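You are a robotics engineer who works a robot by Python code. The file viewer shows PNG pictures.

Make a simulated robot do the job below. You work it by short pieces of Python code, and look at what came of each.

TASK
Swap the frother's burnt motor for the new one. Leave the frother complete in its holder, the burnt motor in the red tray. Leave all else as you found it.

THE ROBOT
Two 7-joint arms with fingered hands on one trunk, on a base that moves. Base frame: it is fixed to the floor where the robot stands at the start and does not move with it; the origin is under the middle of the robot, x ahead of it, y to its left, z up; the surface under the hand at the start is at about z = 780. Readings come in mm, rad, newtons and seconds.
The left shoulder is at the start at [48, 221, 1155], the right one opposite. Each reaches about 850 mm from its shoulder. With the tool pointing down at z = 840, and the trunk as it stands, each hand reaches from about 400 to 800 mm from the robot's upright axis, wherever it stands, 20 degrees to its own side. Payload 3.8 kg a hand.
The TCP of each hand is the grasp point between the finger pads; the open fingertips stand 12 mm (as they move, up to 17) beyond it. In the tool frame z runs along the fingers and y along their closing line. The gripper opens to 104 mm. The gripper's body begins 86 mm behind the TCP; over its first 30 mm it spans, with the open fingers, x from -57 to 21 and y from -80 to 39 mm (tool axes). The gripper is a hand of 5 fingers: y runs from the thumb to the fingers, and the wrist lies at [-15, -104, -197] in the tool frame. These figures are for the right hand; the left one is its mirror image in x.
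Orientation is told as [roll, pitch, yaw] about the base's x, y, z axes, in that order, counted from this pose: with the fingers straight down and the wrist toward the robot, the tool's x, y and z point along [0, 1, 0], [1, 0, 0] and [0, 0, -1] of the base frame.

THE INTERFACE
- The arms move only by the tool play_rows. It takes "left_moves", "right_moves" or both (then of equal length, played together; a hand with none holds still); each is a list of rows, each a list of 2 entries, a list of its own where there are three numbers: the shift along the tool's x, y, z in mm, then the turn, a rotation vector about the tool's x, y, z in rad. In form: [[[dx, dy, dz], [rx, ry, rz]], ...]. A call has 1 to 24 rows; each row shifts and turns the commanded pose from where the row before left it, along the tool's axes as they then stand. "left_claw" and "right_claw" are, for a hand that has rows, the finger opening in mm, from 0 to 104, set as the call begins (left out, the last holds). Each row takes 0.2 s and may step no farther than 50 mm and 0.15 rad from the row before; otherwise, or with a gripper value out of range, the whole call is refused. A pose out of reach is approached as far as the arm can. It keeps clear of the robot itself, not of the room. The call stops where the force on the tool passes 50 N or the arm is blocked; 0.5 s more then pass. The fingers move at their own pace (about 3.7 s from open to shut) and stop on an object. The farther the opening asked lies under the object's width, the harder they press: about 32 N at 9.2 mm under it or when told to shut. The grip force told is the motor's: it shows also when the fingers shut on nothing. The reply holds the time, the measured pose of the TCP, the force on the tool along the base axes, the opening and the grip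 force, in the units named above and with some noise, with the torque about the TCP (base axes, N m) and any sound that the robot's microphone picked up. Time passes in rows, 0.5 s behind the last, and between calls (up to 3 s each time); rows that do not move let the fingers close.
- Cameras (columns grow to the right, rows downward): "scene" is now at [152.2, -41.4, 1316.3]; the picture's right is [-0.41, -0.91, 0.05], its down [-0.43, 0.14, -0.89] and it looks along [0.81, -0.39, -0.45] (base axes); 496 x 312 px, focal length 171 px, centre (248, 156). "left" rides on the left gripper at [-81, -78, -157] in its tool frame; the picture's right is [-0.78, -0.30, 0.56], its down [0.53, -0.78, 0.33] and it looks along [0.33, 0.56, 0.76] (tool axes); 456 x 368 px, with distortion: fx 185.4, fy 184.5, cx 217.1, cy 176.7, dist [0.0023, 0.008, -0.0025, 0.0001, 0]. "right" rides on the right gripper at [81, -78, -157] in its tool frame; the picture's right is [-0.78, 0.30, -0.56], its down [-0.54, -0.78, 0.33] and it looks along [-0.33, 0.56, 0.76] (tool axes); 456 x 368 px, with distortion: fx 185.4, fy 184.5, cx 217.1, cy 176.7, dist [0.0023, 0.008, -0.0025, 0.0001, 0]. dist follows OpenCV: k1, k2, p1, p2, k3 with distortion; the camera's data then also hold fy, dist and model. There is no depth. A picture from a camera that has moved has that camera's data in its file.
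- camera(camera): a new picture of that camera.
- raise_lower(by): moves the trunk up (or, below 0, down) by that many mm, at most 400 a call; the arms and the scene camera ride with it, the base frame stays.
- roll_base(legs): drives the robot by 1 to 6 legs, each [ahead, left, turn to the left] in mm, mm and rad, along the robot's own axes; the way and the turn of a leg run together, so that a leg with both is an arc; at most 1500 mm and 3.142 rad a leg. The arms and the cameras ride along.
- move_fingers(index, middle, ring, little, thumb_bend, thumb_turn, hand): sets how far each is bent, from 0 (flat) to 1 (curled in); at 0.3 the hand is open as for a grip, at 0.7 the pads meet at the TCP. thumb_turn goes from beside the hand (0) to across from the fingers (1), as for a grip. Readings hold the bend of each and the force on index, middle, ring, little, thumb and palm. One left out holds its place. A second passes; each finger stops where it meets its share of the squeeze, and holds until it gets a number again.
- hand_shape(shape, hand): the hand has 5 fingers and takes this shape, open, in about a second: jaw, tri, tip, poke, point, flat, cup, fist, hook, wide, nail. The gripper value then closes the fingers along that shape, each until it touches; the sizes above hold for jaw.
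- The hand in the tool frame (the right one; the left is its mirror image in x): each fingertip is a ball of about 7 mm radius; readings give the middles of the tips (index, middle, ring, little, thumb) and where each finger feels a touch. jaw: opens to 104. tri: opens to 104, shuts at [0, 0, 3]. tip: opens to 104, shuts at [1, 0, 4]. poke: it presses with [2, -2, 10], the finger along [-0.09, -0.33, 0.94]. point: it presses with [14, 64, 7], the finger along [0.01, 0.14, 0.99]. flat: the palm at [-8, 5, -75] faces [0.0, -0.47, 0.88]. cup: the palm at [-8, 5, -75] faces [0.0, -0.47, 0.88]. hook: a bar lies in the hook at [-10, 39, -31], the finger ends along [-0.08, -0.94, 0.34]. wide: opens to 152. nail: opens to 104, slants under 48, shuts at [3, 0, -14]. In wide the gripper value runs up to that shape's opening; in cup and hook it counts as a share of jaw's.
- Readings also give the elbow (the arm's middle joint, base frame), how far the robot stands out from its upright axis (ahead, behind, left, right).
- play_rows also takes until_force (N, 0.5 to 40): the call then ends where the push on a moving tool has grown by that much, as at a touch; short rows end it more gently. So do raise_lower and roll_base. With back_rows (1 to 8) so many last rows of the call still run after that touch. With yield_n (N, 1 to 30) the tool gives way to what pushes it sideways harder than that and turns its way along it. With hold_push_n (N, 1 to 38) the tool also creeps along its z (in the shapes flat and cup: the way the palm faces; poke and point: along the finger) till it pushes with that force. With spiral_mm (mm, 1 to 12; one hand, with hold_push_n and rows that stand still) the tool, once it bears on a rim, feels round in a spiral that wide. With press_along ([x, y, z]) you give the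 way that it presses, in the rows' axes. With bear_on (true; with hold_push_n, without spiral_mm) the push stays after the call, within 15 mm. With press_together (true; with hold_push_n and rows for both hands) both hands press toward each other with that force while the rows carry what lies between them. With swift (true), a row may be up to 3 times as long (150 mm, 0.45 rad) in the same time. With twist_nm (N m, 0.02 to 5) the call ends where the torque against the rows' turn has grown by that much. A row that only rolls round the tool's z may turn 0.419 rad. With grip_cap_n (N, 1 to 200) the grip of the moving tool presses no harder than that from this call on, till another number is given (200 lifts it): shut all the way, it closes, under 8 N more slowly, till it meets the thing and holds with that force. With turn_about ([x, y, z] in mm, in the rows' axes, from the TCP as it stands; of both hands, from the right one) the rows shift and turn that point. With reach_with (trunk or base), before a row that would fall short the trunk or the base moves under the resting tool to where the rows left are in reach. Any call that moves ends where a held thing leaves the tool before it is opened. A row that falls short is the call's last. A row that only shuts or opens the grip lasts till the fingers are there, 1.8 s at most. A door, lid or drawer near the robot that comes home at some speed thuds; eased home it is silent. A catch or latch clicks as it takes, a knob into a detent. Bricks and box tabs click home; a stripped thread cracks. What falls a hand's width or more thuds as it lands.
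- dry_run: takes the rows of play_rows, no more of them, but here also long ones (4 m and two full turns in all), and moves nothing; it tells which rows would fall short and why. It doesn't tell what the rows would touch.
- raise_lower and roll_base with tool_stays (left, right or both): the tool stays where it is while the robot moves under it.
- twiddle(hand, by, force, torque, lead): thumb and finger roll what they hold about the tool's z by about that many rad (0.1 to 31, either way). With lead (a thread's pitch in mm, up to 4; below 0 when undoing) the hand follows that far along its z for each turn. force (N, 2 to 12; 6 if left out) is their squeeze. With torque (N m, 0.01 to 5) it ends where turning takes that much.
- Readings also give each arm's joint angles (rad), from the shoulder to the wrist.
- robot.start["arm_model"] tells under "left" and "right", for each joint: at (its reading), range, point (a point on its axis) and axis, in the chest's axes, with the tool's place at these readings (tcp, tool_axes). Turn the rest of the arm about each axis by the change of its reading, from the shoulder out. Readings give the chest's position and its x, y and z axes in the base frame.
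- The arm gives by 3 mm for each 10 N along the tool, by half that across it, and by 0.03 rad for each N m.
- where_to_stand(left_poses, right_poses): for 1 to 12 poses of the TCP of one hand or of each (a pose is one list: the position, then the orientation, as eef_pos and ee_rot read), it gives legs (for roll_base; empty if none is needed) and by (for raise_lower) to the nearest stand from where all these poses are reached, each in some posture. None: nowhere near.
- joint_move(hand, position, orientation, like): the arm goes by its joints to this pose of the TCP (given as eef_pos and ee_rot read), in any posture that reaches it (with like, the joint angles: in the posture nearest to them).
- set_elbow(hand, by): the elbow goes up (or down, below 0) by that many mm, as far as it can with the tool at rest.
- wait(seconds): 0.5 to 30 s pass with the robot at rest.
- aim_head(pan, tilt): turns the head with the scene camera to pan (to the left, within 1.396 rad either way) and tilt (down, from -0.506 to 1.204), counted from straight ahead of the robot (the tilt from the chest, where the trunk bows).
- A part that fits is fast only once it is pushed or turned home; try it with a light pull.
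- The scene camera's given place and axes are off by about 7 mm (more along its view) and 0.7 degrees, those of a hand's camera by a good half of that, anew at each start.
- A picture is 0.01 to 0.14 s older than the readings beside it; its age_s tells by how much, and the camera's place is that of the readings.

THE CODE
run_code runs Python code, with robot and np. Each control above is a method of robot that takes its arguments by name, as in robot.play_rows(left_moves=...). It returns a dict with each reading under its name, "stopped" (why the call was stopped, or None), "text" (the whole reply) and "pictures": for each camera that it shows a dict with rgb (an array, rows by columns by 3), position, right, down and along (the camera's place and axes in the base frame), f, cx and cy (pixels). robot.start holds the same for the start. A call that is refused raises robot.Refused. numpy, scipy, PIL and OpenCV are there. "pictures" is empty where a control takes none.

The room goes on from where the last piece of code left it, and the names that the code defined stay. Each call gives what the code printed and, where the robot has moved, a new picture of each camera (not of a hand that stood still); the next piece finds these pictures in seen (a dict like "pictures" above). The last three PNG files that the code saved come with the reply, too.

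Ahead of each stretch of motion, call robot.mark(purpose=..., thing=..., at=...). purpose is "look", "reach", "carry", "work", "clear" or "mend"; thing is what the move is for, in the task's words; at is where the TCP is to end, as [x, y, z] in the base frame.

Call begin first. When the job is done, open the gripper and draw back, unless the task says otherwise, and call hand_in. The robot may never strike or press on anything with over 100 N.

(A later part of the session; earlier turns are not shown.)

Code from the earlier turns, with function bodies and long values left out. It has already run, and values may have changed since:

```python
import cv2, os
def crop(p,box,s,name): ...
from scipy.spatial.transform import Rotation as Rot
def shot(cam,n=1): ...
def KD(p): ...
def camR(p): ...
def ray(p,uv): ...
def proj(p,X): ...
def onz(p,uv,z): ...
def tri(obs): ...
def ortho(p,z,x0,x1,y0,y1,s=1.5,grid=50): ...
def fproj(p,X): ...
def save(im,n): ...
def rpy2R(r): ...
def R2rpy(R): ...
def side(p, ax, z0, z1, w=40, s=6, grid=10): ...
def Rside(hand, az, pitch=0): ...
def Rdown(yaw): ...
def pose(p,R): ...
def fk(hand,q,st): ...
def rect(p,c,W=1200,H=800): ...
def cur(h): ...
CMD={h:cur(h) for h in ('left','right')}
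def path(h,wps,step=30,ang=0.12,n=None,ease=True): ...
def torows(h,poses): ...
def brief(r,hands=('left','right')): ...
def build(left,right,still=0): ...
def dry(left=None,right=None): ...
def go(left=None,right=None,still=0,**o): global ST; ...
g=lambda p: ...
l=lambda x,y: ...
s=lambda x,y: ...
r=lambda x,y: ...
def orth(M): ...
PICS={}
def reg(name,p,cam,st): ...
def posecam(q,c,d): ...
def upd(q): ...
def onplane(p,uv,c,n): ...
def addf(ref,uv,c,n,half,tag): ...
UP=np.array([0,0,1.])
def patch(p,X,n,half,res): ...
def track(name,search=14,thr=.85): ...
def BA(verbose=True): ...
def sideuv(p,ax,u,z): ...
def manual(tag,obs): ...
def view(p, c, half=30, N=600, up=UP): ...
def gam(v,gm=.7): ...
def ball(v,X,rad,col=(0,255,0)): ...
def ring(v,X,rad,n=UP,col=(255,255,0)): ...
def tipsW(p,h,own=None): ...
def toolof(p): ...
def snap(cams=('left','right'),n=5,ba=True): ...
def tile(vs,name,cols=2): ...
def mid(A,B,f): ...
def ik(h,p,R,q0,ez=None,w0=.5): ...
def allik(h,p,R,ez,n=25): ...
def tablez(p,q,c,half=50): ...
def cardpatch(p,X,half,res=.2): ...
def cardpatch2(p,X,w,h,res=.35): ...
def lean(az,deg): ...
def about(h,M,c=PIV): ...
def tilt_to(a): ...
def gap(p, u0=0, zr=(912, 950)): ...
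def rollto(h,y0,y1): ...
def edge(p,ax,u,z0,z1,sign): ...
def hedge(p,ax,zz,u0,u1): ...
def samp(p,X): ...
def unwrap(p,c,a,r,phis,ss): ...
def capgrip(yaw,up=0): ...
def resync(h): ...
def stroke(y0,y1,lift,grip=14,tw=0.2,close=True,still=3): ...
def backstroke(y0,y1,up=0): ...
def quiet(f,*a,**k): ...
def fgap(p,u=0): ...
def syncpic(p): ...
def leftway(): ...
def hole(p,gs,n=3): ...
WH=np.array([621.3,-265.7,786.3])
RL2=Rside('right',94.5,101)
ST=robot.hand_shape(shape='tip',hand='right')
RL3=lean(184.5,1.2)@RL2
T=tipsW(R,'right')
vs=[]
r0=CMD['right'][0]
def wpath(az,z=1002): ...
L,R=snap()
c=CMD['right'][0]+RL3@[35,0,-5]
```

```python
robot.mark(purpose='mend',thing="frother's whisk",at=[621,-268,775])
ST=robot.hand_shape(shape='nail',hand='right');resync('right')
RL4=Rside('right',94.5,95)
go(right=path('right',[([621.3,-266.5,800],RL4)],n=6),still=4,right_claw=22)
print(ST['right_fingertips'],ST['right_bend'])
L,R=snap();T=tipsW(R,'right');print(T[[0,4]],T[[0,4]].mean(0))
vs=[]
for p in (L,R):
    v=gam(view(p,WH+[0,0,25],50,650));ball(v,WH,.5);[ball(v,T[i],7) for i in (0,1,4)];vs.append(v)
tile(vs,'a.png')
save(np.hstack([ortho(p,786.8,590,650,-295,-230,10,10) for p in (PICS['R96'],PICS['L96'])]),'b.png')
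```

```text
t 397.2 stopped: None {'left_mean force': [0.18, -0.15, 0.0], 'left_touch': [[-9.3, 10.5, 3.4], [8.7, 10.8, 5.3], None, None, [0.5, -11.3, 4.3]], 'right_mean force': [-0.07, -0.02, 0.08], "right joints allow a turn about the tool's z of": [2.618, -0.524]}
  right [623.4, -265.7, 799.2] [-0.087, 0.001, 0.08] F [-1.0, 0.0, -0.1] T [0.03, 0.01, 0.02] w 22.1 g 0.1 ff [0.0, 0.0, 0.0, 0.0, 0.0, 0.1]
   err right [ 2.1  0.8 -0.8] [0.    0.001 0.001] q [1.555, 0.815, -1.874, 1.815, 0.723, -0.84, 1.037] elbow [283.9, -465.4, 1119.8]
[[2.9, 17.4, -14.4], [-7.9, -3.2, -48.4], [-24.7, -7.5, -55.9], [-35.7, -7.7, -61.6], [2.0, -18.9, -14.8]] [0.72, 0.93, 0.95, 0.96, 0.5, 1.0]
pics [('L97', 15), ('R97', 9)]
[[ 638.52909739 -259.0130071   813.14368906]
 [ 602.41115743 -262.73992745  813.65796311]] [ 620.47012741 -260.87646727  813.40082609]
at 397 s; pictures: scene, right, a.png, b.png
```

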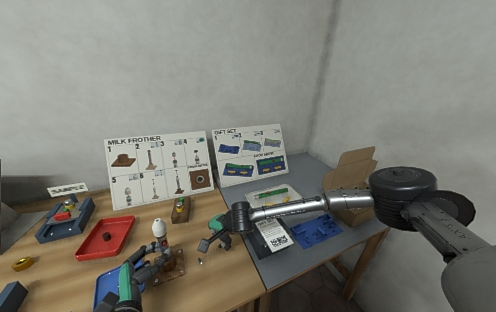

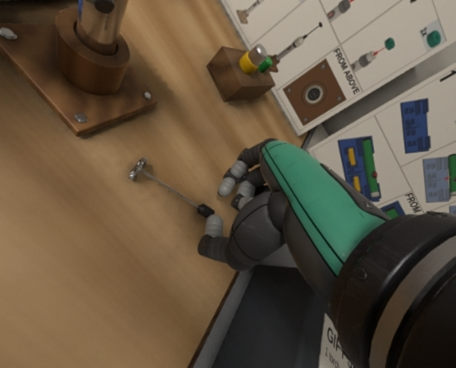

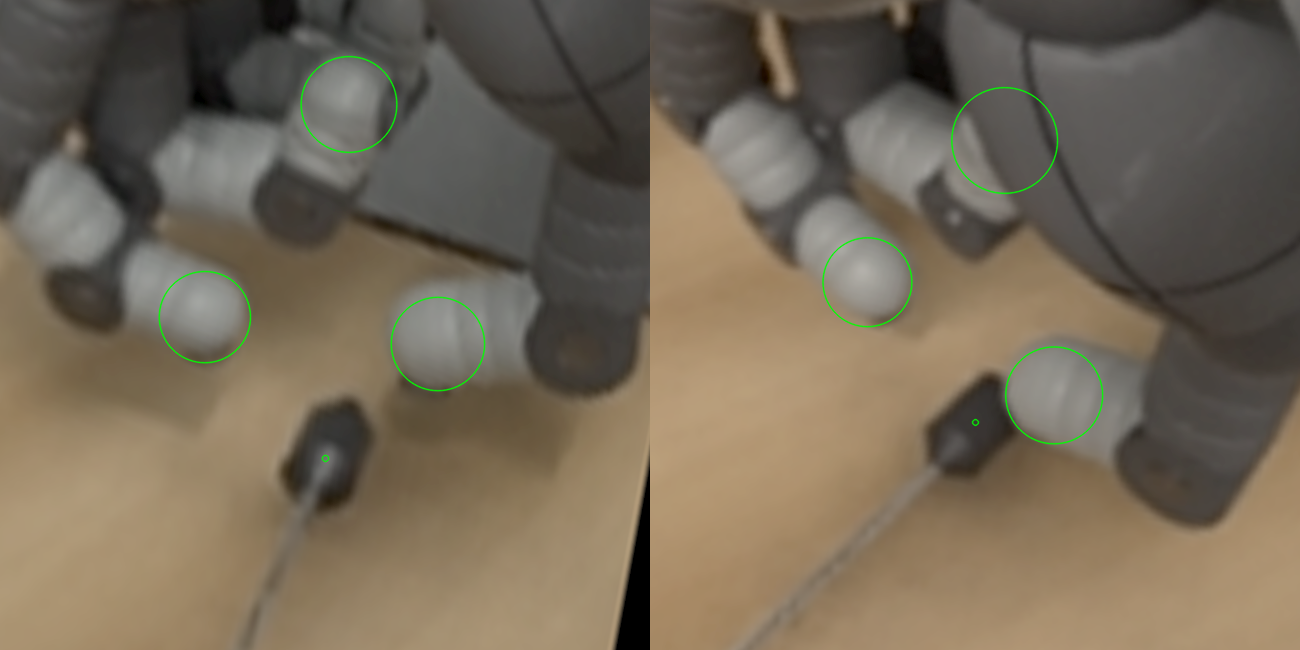

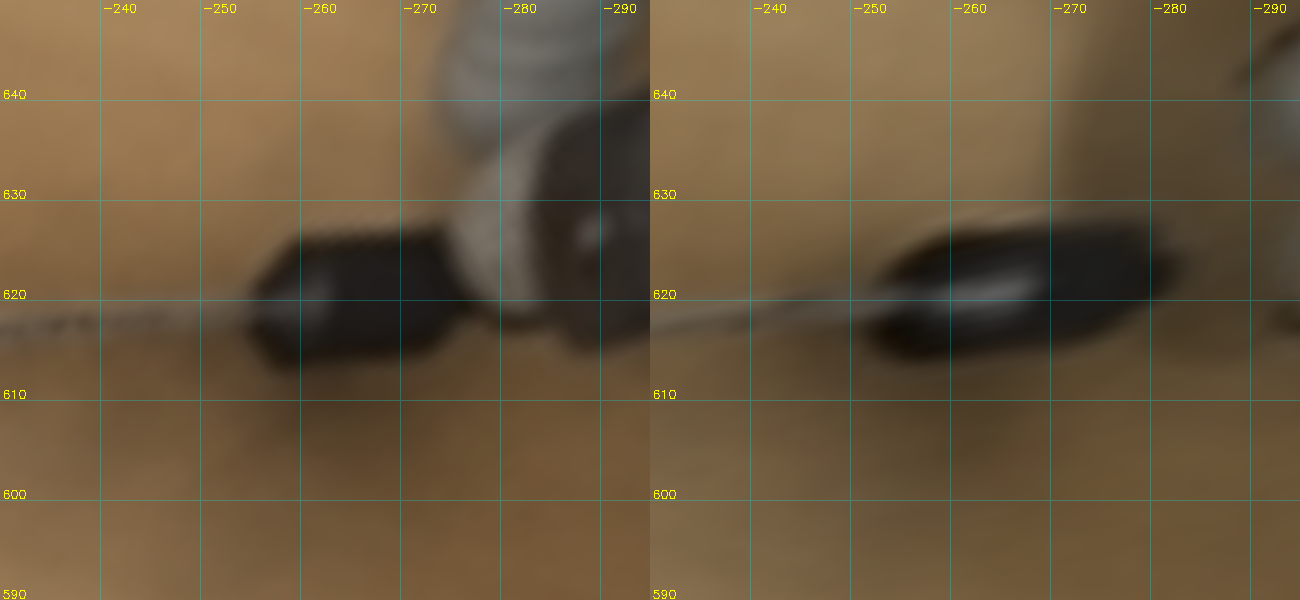

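```python
import inspect
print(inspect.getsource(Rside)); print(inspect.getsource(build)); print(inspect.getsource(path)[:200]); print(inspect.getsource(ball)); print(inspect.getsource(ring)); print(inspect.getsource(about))
pl,pr,ps=snap(('left','right','scene'))
print(toolof(pr)[0], tipsW(pr,'right').round(1))
tile([view(pr,WH,60,600),view(pl,WH,60,600),view(ps,WH,100,600),view(pl,[655,-108,960],60,600)],'a.png')
save(np.hstack([cv2.resize(pl['rgb'],None,fx=1.7,fy=1.7),cv2.resize(pr['rgb'],None,fx=1.7,fy=1.7)]),'b.png')
```

```text
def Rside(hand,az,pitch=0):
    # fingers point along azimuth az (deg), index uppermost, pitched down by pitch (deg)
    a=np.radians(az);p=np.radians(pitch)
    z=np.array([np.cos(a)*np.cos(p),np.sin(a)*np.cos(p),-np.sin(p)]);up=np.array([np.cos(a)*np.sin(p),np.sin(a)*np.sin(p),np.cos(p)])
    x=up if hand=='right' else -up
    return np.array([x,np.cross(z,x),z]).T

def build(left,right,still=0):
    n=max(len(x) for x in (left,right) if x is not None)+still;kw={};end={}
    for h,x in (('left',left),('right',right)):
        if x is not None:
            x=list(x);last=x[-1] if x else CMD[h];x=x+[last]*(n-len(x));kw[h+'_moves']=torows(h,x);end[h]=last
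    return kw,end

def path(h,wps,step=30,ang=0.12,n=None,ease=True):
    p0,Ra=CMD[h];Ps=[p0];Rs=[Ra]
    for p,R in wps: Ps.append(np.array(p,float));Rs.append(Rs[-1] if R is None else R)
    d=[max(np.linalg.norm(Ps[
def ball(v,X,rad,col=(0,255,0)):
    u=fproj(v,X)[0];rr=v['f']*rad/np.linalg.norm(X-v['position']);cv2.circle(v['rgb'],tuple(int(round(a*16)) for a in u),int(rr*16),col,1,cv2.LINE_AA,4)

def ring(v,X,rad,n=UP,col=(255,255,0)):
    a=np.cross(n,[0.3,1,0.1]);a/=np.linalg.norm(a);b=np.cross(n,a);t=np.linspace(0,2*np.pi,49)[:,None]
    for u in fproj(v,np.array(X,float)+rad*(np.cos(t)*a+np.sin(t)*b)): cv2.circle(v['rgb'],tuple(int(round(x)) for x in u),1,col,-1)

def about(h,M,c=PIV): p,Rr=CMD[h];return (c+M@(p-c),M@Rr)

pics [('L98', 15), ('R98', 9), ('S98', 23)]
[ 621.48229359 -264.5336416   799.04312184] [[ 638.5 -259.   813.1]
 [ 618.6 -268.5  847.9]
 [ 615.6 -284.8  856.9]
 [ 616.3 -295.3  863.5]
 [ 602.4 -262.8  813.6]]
at 397 s; pictures: a.png, b.png
```

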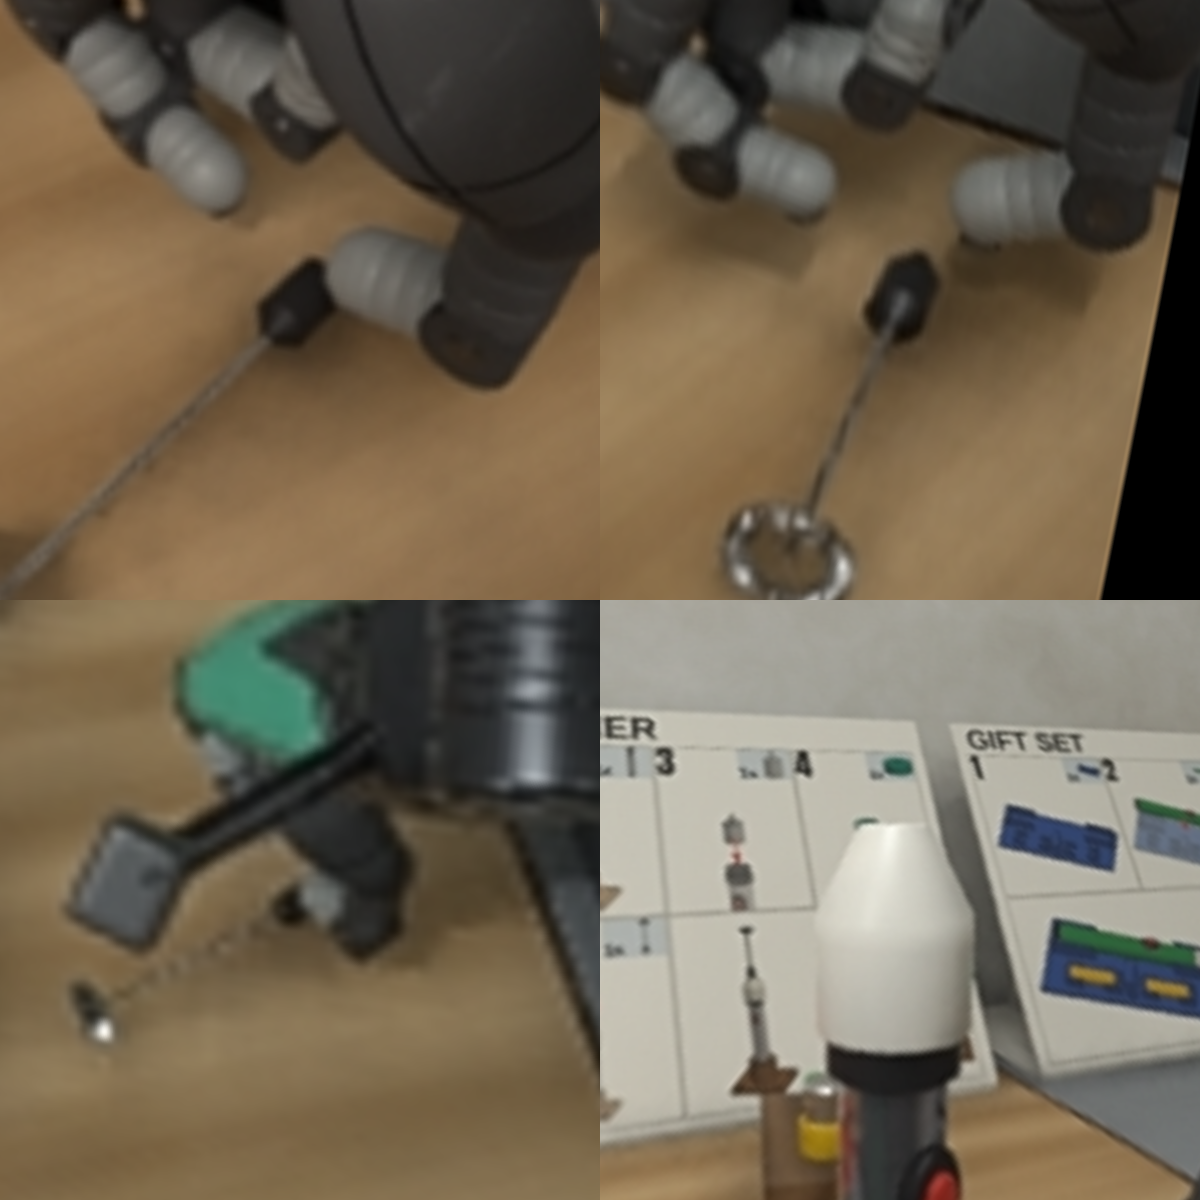

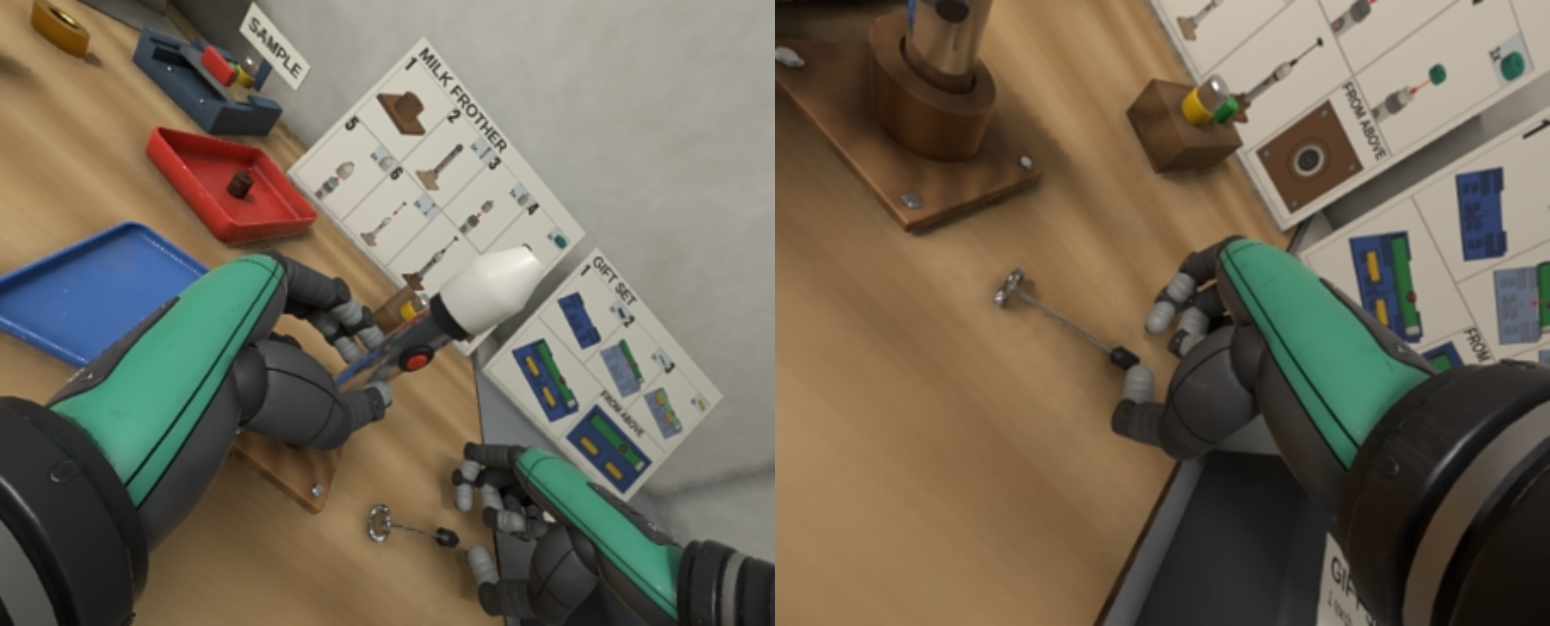

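```python
vr,vl=view(pr,WH,60,600),view(pl,WH,60,600)
t,Rt=toolof(pr)
for nm,a,b in [('midDIP',(297,120),(283,92)),('idxtip',(208,175),(203,182)),('thumbtip',(365,268),(387,200)),('thumbIP',(470,335),(505,208)),('hub',(300,300),(303,293))]:
    X,e=tri([(vr,a),(vl,b)]);print(nm,X,e,(Rt.T@(X-t)).round(1))
c=t+Rt@[-10,0,-30]
tile([gam(view(pr,c,45,700)['rgb']),gam(view(pl,c,45,700)['rgb'])],'a.png')
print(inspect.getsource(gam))
for p_ in (100,106,112):
    Rg=Rside('right',94.5,p_); tt=np.array([620.7,-265,789])-Rg@[2.5,-1,-14.5]
    print(p_,tt.round(1)); dry(right=path('right',[(tt,Rg)],step=5,ang=.05))
```

```text
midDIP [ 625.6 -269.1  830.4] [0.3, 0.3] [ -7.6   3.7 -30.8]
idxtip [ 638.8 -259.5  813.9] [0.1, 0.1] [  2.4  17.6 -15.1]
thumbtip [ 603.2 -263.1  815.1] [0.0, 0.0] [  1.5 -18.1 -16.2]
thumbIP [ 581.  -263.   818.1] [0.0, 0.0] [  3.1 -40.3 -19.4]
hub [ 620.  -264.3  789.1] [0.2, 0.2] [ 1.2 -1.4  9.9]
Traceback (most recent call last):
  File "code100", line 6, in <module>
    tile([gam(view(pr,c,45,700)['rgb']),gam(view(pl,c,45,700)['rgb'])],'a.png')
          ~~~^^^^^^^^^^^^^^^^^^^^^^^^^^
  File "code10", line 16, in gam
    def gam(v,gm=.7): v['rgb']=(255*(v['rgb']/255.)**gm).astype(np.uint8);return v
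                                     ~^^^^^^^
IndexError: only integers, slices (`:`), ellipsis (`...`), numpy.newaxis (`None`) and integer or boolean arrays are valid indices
at 397 s; pictures: none, as the robot has not moved
```

```python
tile([gam(view(pr,c,45,700)),gam(view(pl,c,45,700))],'a.png')
for p_ in (100,106,112):
    Rg=Rside('right',94.5,p_); tt=np.array([620.7,-265,789])-Rg@[2.5,-1,-14.5]
    print(p_,tt.round(1)); dry(right=path('right',[(tt,Rg)],step=5,ang=.05))
```

```text
100 [ 622.1 -269.9  775.2]
every row is in reach
right fingertips at the last pose, as now bent (base frame): [[640.0, -262.0, 788.0], [619.0, -269.0, 823.0], [617.0, -285.0, 833.0], [616.0, -295.0, 842.0], [603.0, -266.0, 789.0]]
106 [ 622.2 -271.3  775.8]
every row is in reach
right fingertips at the last pose, as now bent (base frame): [[640.0, -263.0, 788.0], [619.0, -266.0, 824.0], [616.0, -280.0, 835.0], [616.0, -289.0, 845.0], [603.0, -266.0, 789.0]]
112 [ 622.3 -272.6  776.5]
every row is in reach
right fingertips at the last pose, as now bent (base frame): [[640.0, -263.0, 788.0], [619.0, -262.0, 824.0], [616.0, -275.0, 836.0], [615.0, -283.0, 847.0], [603.0, -266.0, 789.0]]
at 397 s; pictures: scene, a.png
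```

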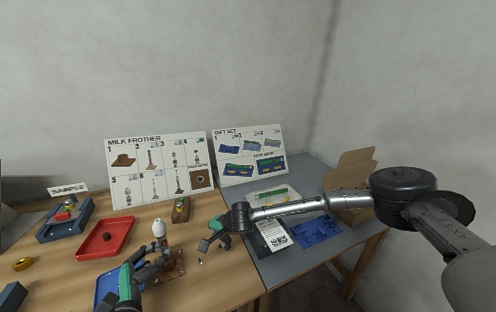

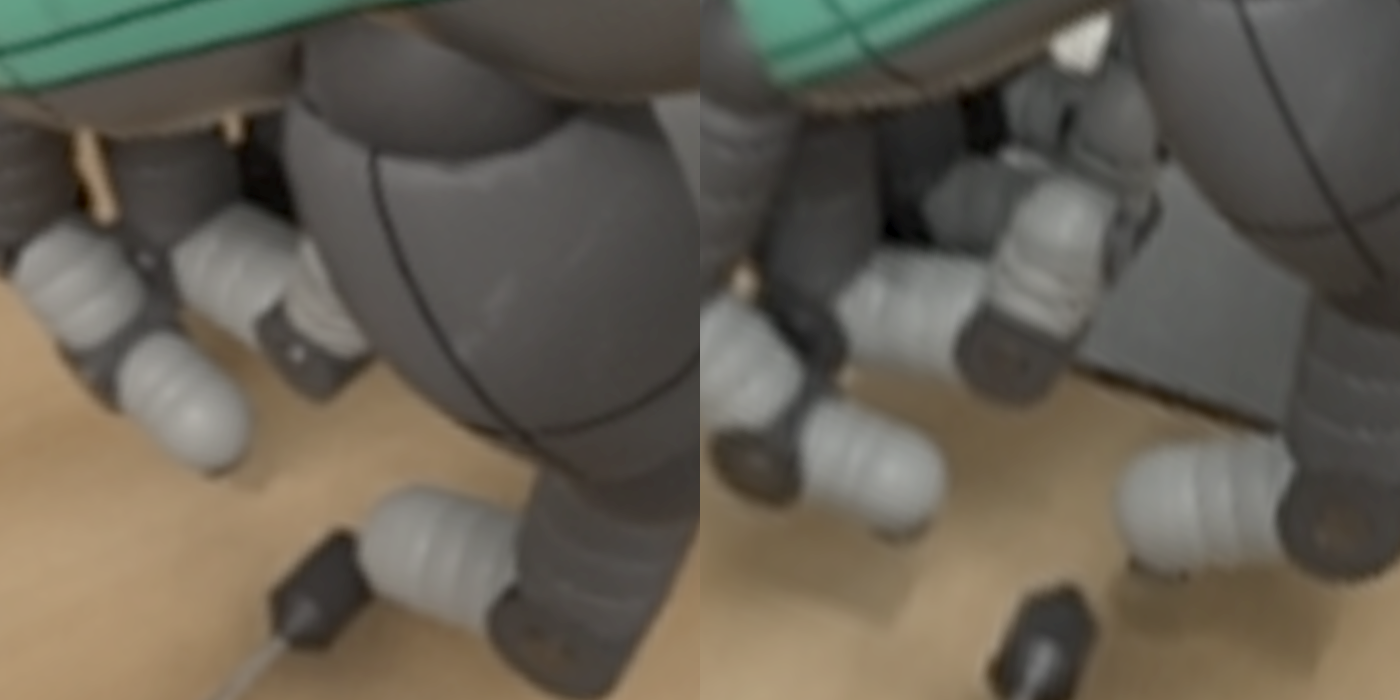

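```python
RG=Rside('right',94.5,99)
off=np.array([0.2,1.5,-1.0])
tg=np.array([620.5,-265,788.5])-RG@[2.45,-.75,-14.6]-off
robot.mark(purpose='mend',thing='whisk',at=tg.round(1).tolist())
pp=path('right',[(tg+[0,0,4],RG)],step=6,ang=.03)+[(tg+[0,0,dz],RG) for dz in (2.5,1.2,0,-1,-2,-3)]
r=go(right=pp,until_force=2.5)
pl,pr=snap()
print(toolof(pr)[0].round(1), tipsW(pr,'right').round(1),ST['right_touch'])
tile([gam(view(pr,WH,40,700)),gam(view(pl,WH,40,700))],'a.png')
```

```text
t 400.2 stopped: stopped in row 11 (right hand): the force on the tool changed by as much as was asked; the commanded pose now lies on the row's line, as far along as the tool got {'left_touch': [[-9.0, 11.1, 3.9], [9.3, 11.9, 5.2], None, None, [0.3, -11.0, 3.4]], 'right_touch': [[5.3, 13.8, -6.8], None, None, None, None], "right joints allow a turn about the tool's z of": [2.793, -0.524], 'stopped in row 11 (right hand)': "the force on the tool changed by as much as was asked; the commanded pose now lies on the row's line, as far along as the tool got"}
  right [621.9, -270.7, 774.6] [-0.155, 0.002, 0.081] F [0.4, -1.0, 1.8] T [-0.01, 0.02, -0.05] w 22.1 g 0.1 ff [1.1, 0.0, 0.1, 0.0, 0.1, 0.0]
   err right [0.5 0.4 2.1] [0.002 0.002 0.002] q [1.506, 0.775, -1.888, 1.775, 0.627, -0.869, 1.066] elbow [287.8, -460.8, 1104.9]
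pics [('L99', 15), ('R99', 9)]
[ 621.6 -270.1  773.9] [[ 638.6 -263.6  787.6]
 [ 618.6 -270.6  822.9]
 [ 615.6 -286.3  832.9]
 [ 616.2 -296.3  840.3]
 [ 601.6 -266.5  788.7]] [[5.3, 13.8, -6.8], None, None, None, None]
at 400 s; pictures: scene, right, a.png
```

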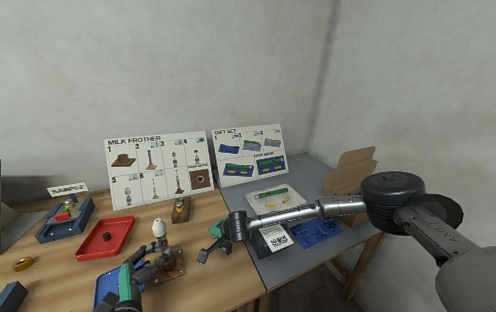

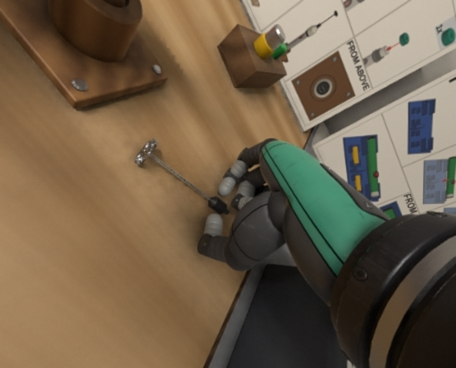

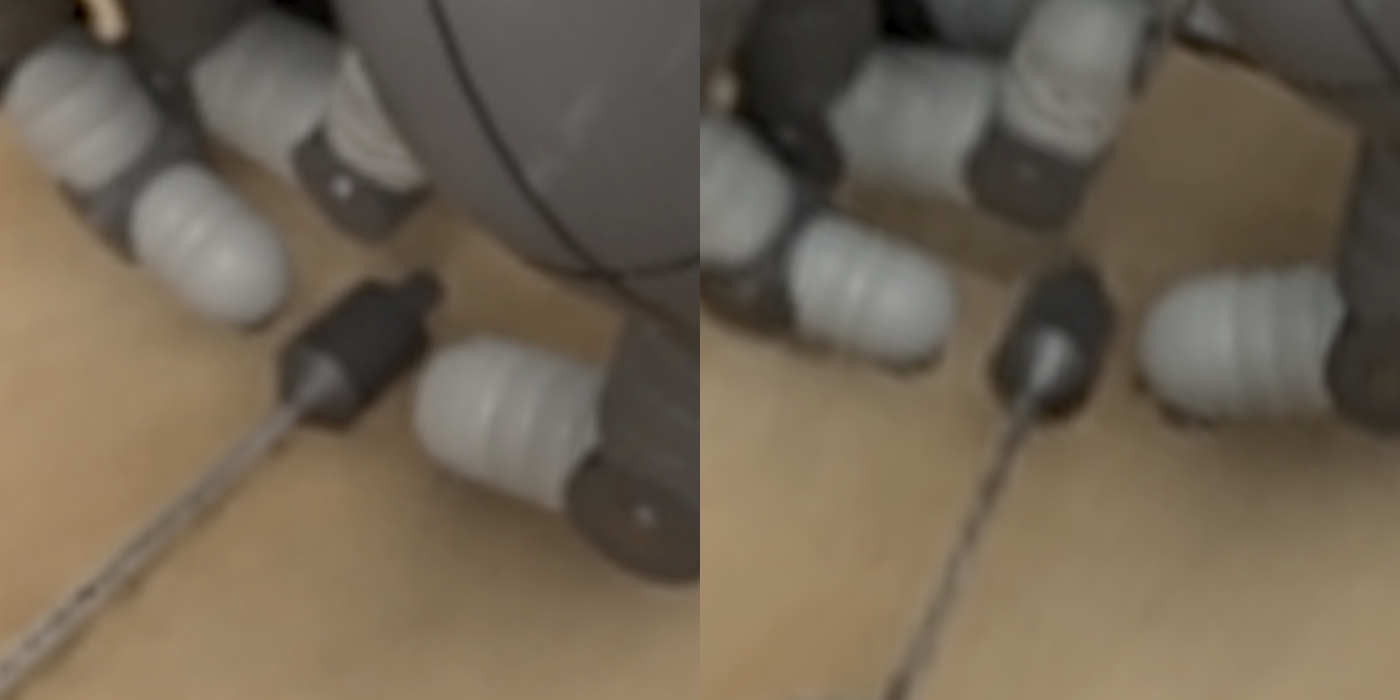

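```python
r=go(right=[],still=9,right_claw=0,grip_cap_n=5,hold_push_n=3)
pl,pr=snap()
print(toolof(pr)[0].round(1), tipsW(pr,'right').round(1),ST['right_touch'],ST['right_fingertips'],ST['left_gripper_force'])
tile([gam(view(pr,WH,40,700)),gam(view(pl,WH,40,700))],'a.png')
```

```text
t 403.4 stopped: None {'left_mean force': [0.08, -0.16, 0.04], 'left_touch': [[-8.9, 10.4, 5.0], [9.6, 10.8, 5.5], None, None, [0.4, -11.2, 4.4]], 'right_mean force': [0.51, -0.34, 3.61], 'right_touch': [[5.0, 8.0, -10.6], None, None, None, [2.8, -6.8, -15.1]], "right joints allow a turn about the tool's z of": [2.793, -0.524]}
  right [621.8, -270.8, 774.1] [-0.155, 0.0, 0.079] F [0.2, -0.1, 2.8] T [-0.01, -0.02, -0.02] w 9.0 g 4.5 ff [5.9, 0.0, 0.0, 0.0, 3.6, 0.0]
   err right [-0.1 -0.1 -0.5] [ 0.    -0.002 -0.002] q [1.503, 0.775, -1.887, 1.775, 0.621, -0.869, 1.068] elbow [287.4, -461.8, 1108.9]
pics [('L100', 15), ('R100', 9)]
[ 621.5 -270.1  773.4] [[ 631.1 -262.6  786.7]
 [ 618.4 -269.5  831.1]
 [ 616.6 -284.9  840.5]
 [ 617.1 -295.7  846.3]
 [ 608.4 -266.5  787.7]] [[5.0, 8.0, -10.6], None, None, None, [2.8, -6.8, -15.1]] [[4.6, 10.2, -14.2], [-8.1, -3.1, -57.1], [-24.6, -6.1, -64.1], [-36.2, -6.5, -68.1], [2.3, -12.8, -14.8]] 15.0
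at 403 s; pictures: scene, right, a.png
```

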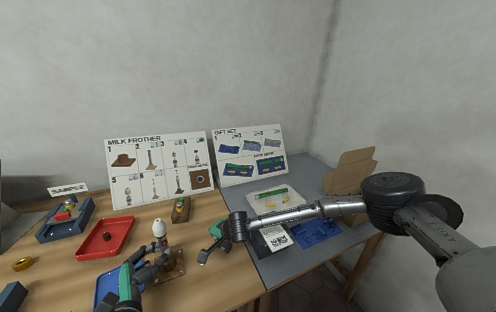

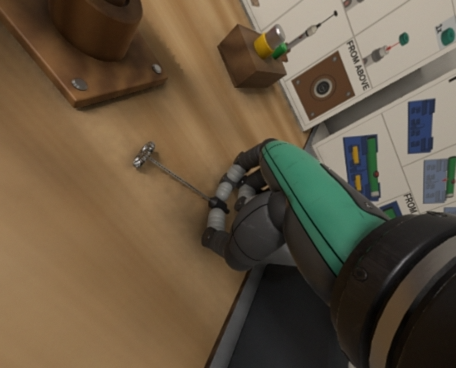

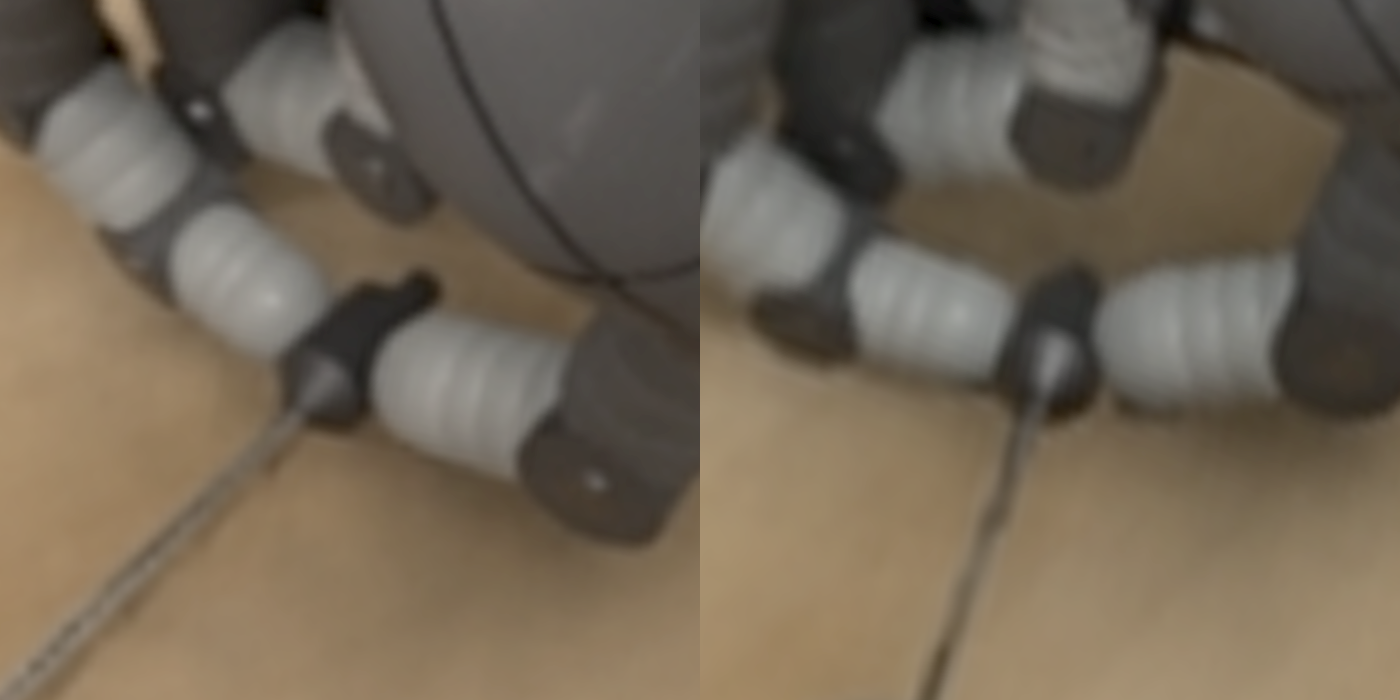

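```python
syncpic(pr)
p0=CMD['right'][0].copy()
robot.mark(purpose='carry',thing='whisk',at=(p0+[0,0,30]).round(1).tolist())
r=go(right=[(p0+[0,0,dz],RG) for dz in (0,0.5,3,8,15,23,30)],right_claw=0,grip_cap_n=9)
pl,pr=snap()
t,Rt=toolof(pr)
print(t.round(1), tipsW(pr,'right').round(1),ST['right_touch'],ST['right_fingertips'],ST['left_gripper_force'])
c=t+Rt@[30,-1,-14]
tile([gam(view(pr,c,70,700)),gam(view(pl,c,70,700))],'a.png')
```

```text
t 405.2 stopped: None {'left_touch': [[-9.8, 10.6, 3.7], [9.8, 10.5, 5.1], None, None, [-0.1, -11.0, 4.7]], 'right_touch': [[3.1, 5.7, -12.8], None, None, None, [3.4, -6.9, -13.7]], "right joints allow a turn about the tool's z of": [2.618, -3.142]}
  right [621.2, -271.0, 803.2] [-0.157, 0.002, 0.081] F [0.0, 0.3, 0.1] T [0.0, -0.02, 0.03] w 6.9 g 9.2 ff [7.1, 0.1, 0.0, 0.1, 7.1, 0.1]
   err right [-0.4 -0.7 -0.4] [-0.     0.002  0.002] q [1.55, 0.805, -1.859, 1.829, 0.686, -0.915, 1.025] elbow [290.1, -466.4, 1120.9]
pics [('L101', 15), ('R101', 9)]
[ 620.8 -270.3  803. ] [[ 629.8 -262.8  815.7]
 [ 619.4 -269.5  862.6]
 [ 618.6 -284.8  871. ]
 [ 619.2 -296.3  879. ]
 [ 608.4 -265.6  818.1]] [[3.1, 5.7, -12.8], None, None, None, [3.4, -6.9, -13.7]] [[4.7, 9.5, -13.7], [-8.4, -1.5, -59.0], [-24.7, -3.6, -65.0], [-37.3, -3.9, -71.1], [3.2, -12.0, -15.8]] 14.8
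at 405 s; pictures: scene, right, a.png
```

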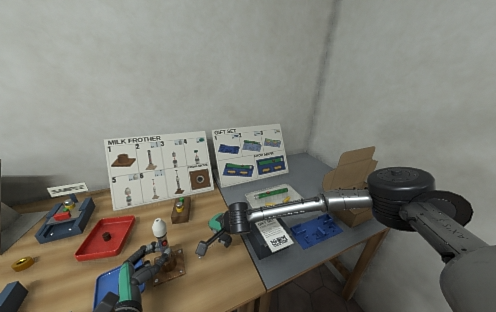

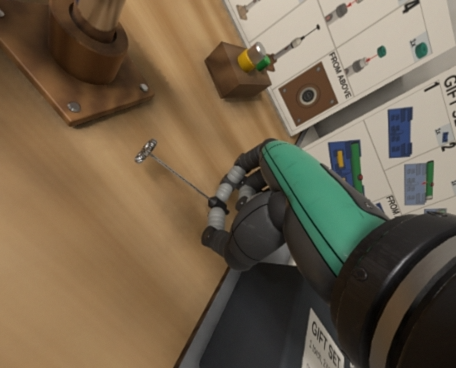

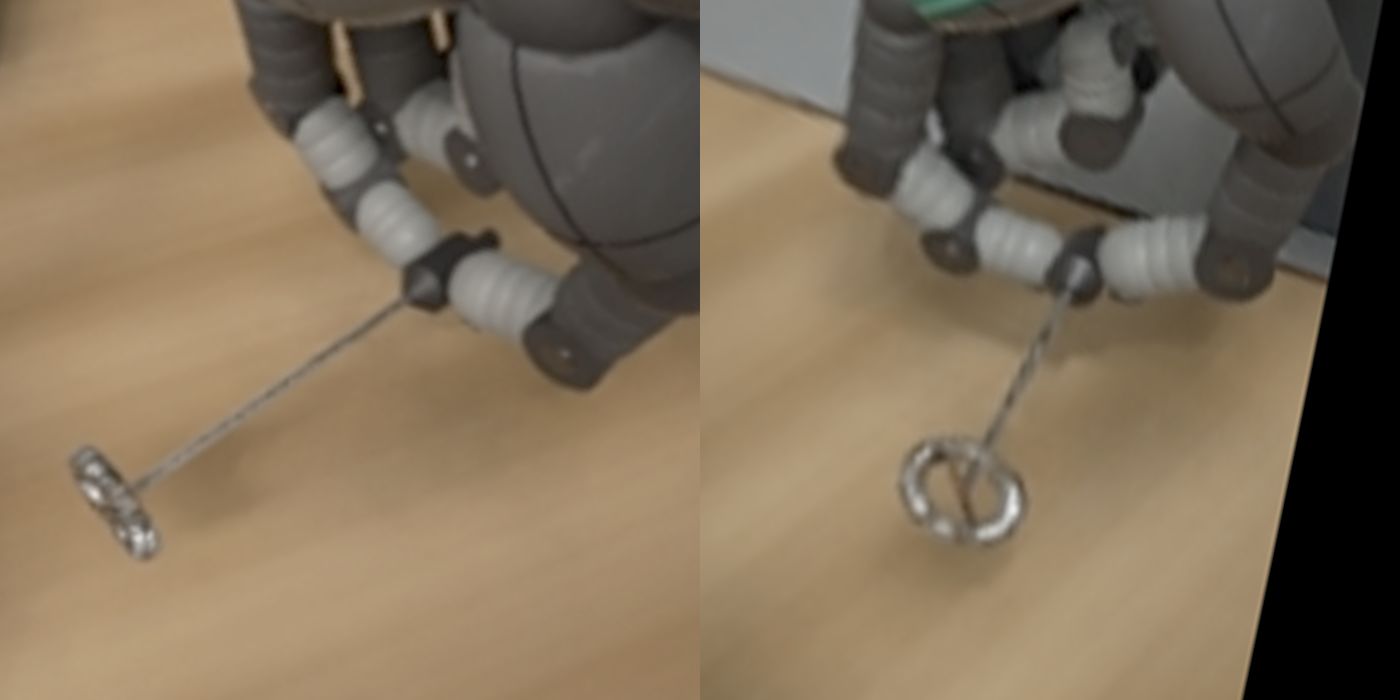

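```python
vr,vl=view(pr,c,70,700),view(pl,c,70,700)
Xr,e=tri([(vr,(115,503)),(vl,(263,491))]);print(Xr,e)
Xc,e=tri([(vr,(412,295)),(vl,(371,283))]);print(Xc,e)
wr,wc=Rt.T@(Xr-t),Rt.T@(Xc-t);wa=(wr-wc)/np.linalg.norm(wr-wc);print(wr,wc,wa,np.linalg.norm(wr-wc))
v2,v3=gam(view(pr,Xc,30,700)),gam(view(pl,Xc,30,700))
for v in (v2,v3):
    for s_,rad in ((-3.5,5.65),(-18,5.65),(-27,2.5)): ring(v,t+Rt@(wc+s_*wa),rad,Rt@wa)
tile([v2,v3],'a.png')
# cap top
print('hole scene',hole(PICS['S98'],[654.8,-108.3,975.5]))
tile([side(pl,[654.8,-108.3],930,1000,35,10,5),side(PICS['L9'],[654.8,-108.3],930,1000,35,10,5)],'b.png')
def upR(az,wa):
    R0=Rside('right',az,12);a=R0@wa;k=np.cross(a,UP);return Rot.from_rotvec(k/np.linalg.norm(k)*np.arcsin(np.linalg.norm(k))).as_matrix()@R0
for az in (60,75,90):
    Rw=upR(az,wa);tt=np.array([654.8,-108.3,975.5+12])-Rw@(wc-27*wa);R0_=CMD['right'][1]
    pp=path('right',[([622,-258,900],mid(R0_,Rw,.25)),([636,-190,990],mid(R0_,Rw,.75)),(tt+[-6,-25,6],mid(R0_,Rw,.97)),(tt,Rw)],step=22,ang=.105)
    print(az,len(pp),tt.round(1),'cam',(tt+Rw@[81,-78,-157]).round(0),'wrist',(tt+Rw@[-15,-104,-197]).round(0));dry(right=pp)
```

```text
[ 612.3 -184.9  818.4] [0.4, 0.4]
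[ 618.2 -254.7  817.9] [0.7, 0.7]
[ 82.35704525  -1.74920976 -28.57432801] [ 13.2383083   -1.40454437 -17.19094501] [ 0.98669594 -0.00492023 -0.16250207] 70.05069592802057
hole scene [ 655.90018652 -107.46086552  975.5       ]
60 21 [663.4 -96.1 998.6] cam [ 525. -180. 1104.] wrist [ 475. -215. 1016.]
every row is in reach
right fingertips at the last pose, as now bent (base frame): [[665.0, -112.0, 1004.0], [632.0, -147.0, 999.0], [626.0, -153.0, 984.0], [621.0, -159.0, 973.0], [645.0, -103.0, 1003.0]]
75 20 [659.9 -94.3 998.6] cam [ 548. -211. 1104.] wrist [ 509. -258. 1016.]
every row is in reach
right fingertips at the last pose, as now bent (base frame): [[666.0, -110.0, 1004.0], [642.0, -151.0, 999.0], [638.0, -159.0, 983.0], [635.0, -167.0, 973.0], [644.0, -106.0, 1003.0]]
90 20 [656.1 -93.5 998.6] cam [ 579. -235. 1104.] wrist [ 552. -290. 1016.]
every row is in reach
right fingertips at the last pose, as now bent (base frame): [[666.0, -107.0, 1004.0], [654.0, -153.0, 1000.0], [652.0, -162.0, 984.0], [651.0, -170.0, 973.0], [644.0, -109.0, 1004.0]]
at 405 s; pictures: scene, a.png, b.png
```

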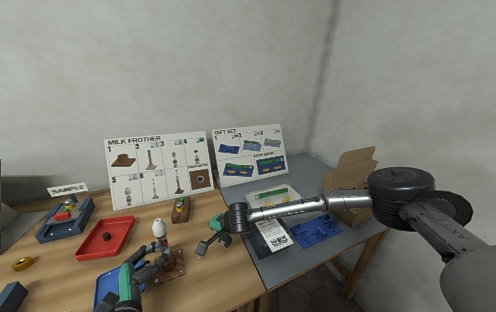

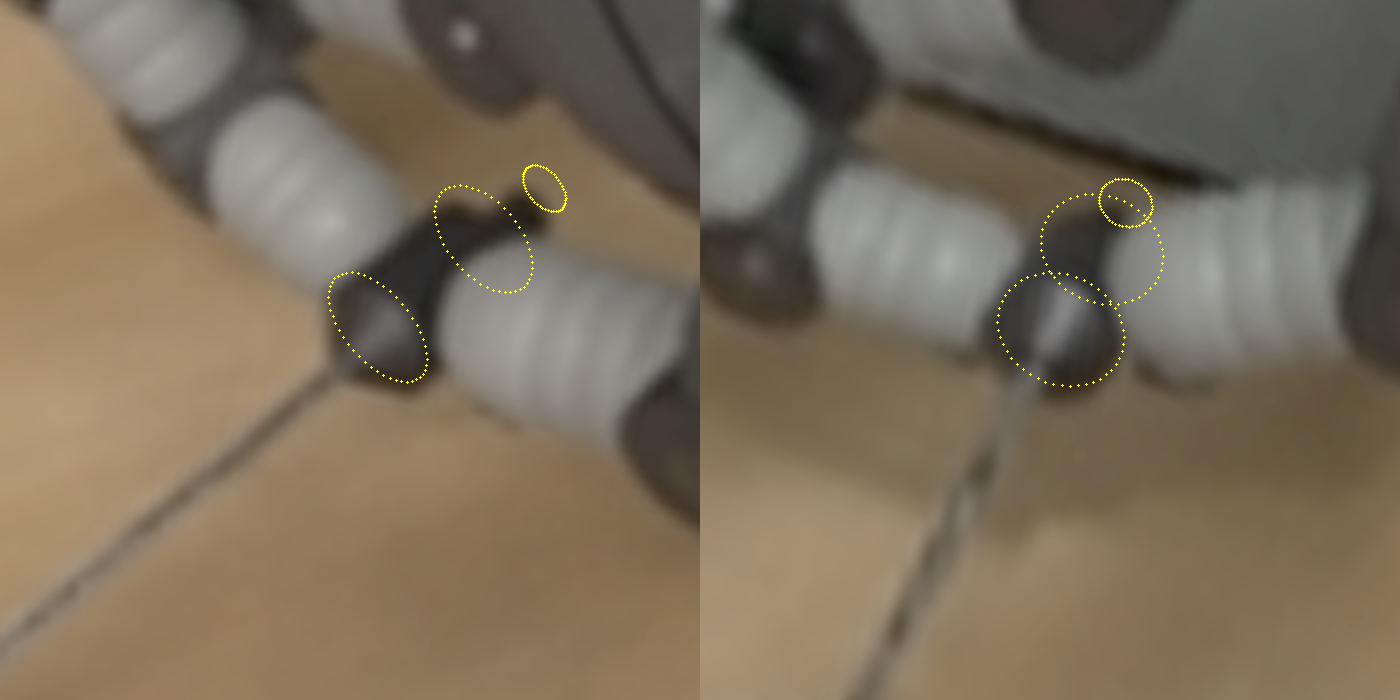

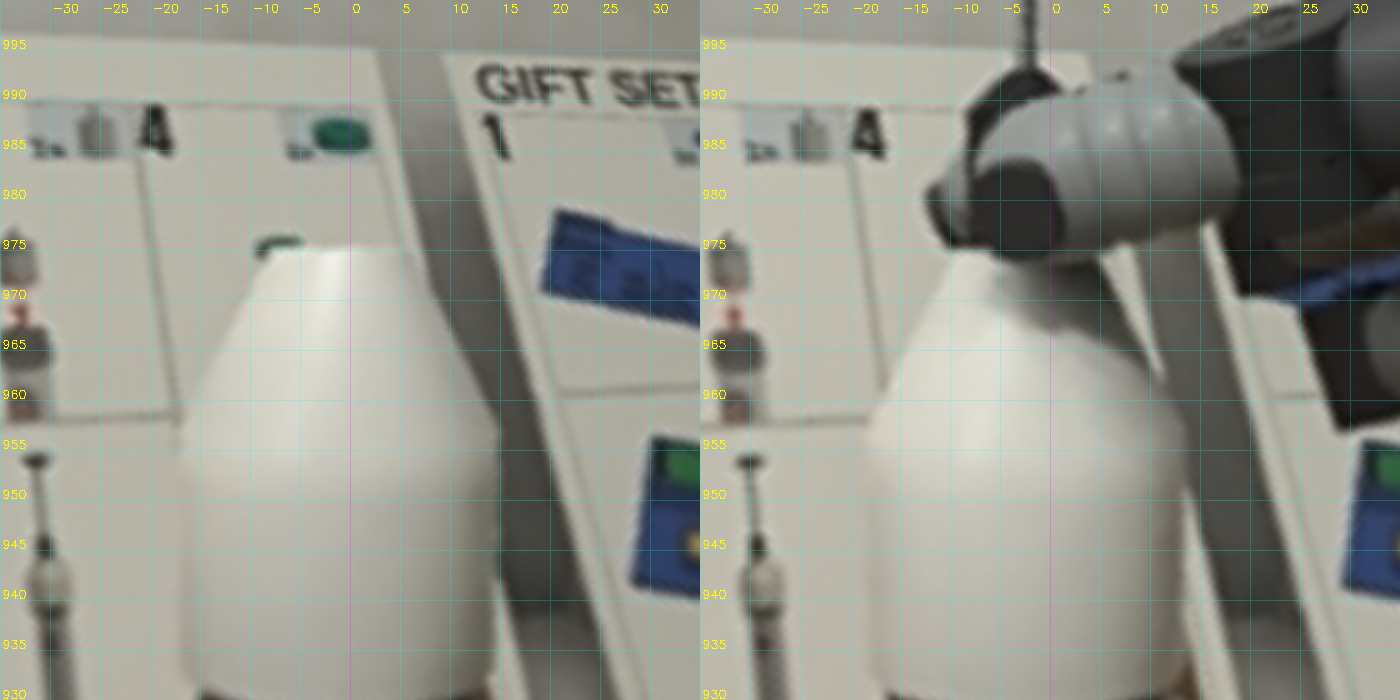

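```python
HO=np.array([655.6,-107.3,975.4])
Rw=upR(80,wa);tt=HO+[0,0,9]-Rw@(wc-26*wa);R0_=CMD['right'][1]
pp=path('right',[([622,-258,900],mid(R0_,Rw,.25)),([636,-190,990],mid(R0_,Rw,.75)),(tt+[-6,-25,8],mid(R0_,Rw,.97)),(tt,Rw)],step=22,ang=.105)
robot.mark(purpose='carry',thing='whisk',at=tt.round(1).tolist())
r=go(right=pp)
pl,pr,ps=snap(('left','right','scene'))
t,Rt=toolof(pr)
print(t.round(1),tt.round(1), tipsW(pr,'right').round(1),ST['right_touch'],ST['right_fingertips'],ST['left_gripper_force'])
tile([side(p,HO,945,1100,35,7,5) for p in (pl,pr,ps)],'a.png',3)
tile([gam(view(pr,HO+[0,0,10],30,700)),gam(view(pl,HO+[0,0,10],30,700))],'b.png')
```

```text
t 409.6 stopped: None {'left_touch': [[-9.2, 11.6, 3.8], [8.8, 11.1, 5.0], None, None, [-0.1, -11.7, 4.6]], 'right_touch': [[2.1, 4.3, -12.8], None, None, None, [2.6, -6.5, -14.0]], "right joints allow a turn about the tool's z of": [0.0, 0.0]}
  right [658.4, -92.5, 994.6] [1.407, -0.001, -0.176] F [-0.1, -0.6, 0.0] T [0.02, -0.01, 0.0] w 6.9 g 9.6 ff [8.0, 0.0, 0.1, 0.1, 7.6, 0.0]
   err right [-1.1  0.4  0.1] [-0.002 -0.006 -0.002] q [1.213, 0.831, -1.422, 1.826, 1.995, -0.012, 0.679] elbow [262.0, -465.4, 1063.0]
pics [('L102', 15), ('R102', 19), ('S102', 21)]
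[658.7 -91.5 995.1] [659.5 -92.9 994.5] [[ 665.  -105.8 1001.6]
 [ 646.9 -149.9  996.4]
 [ 643.3 -158.   981.3]
 [ 641.6 -165.9  969.9]
 [ 643.1 -103.1 1000.4]] [[2.1, 4.3, -12.8], None, None, None, [2.6, -6.5, -14.0]] [[4.3, 8.7, -13.9], [-8.4, -1.5, -59.0], [-24.7, -3.6, -65.0], [-37.3, -3.9, -71.1], [3.0, -13.4, -14.8]] 15.0
at 410 s; pictures: scene, right, a.png, b.png
```

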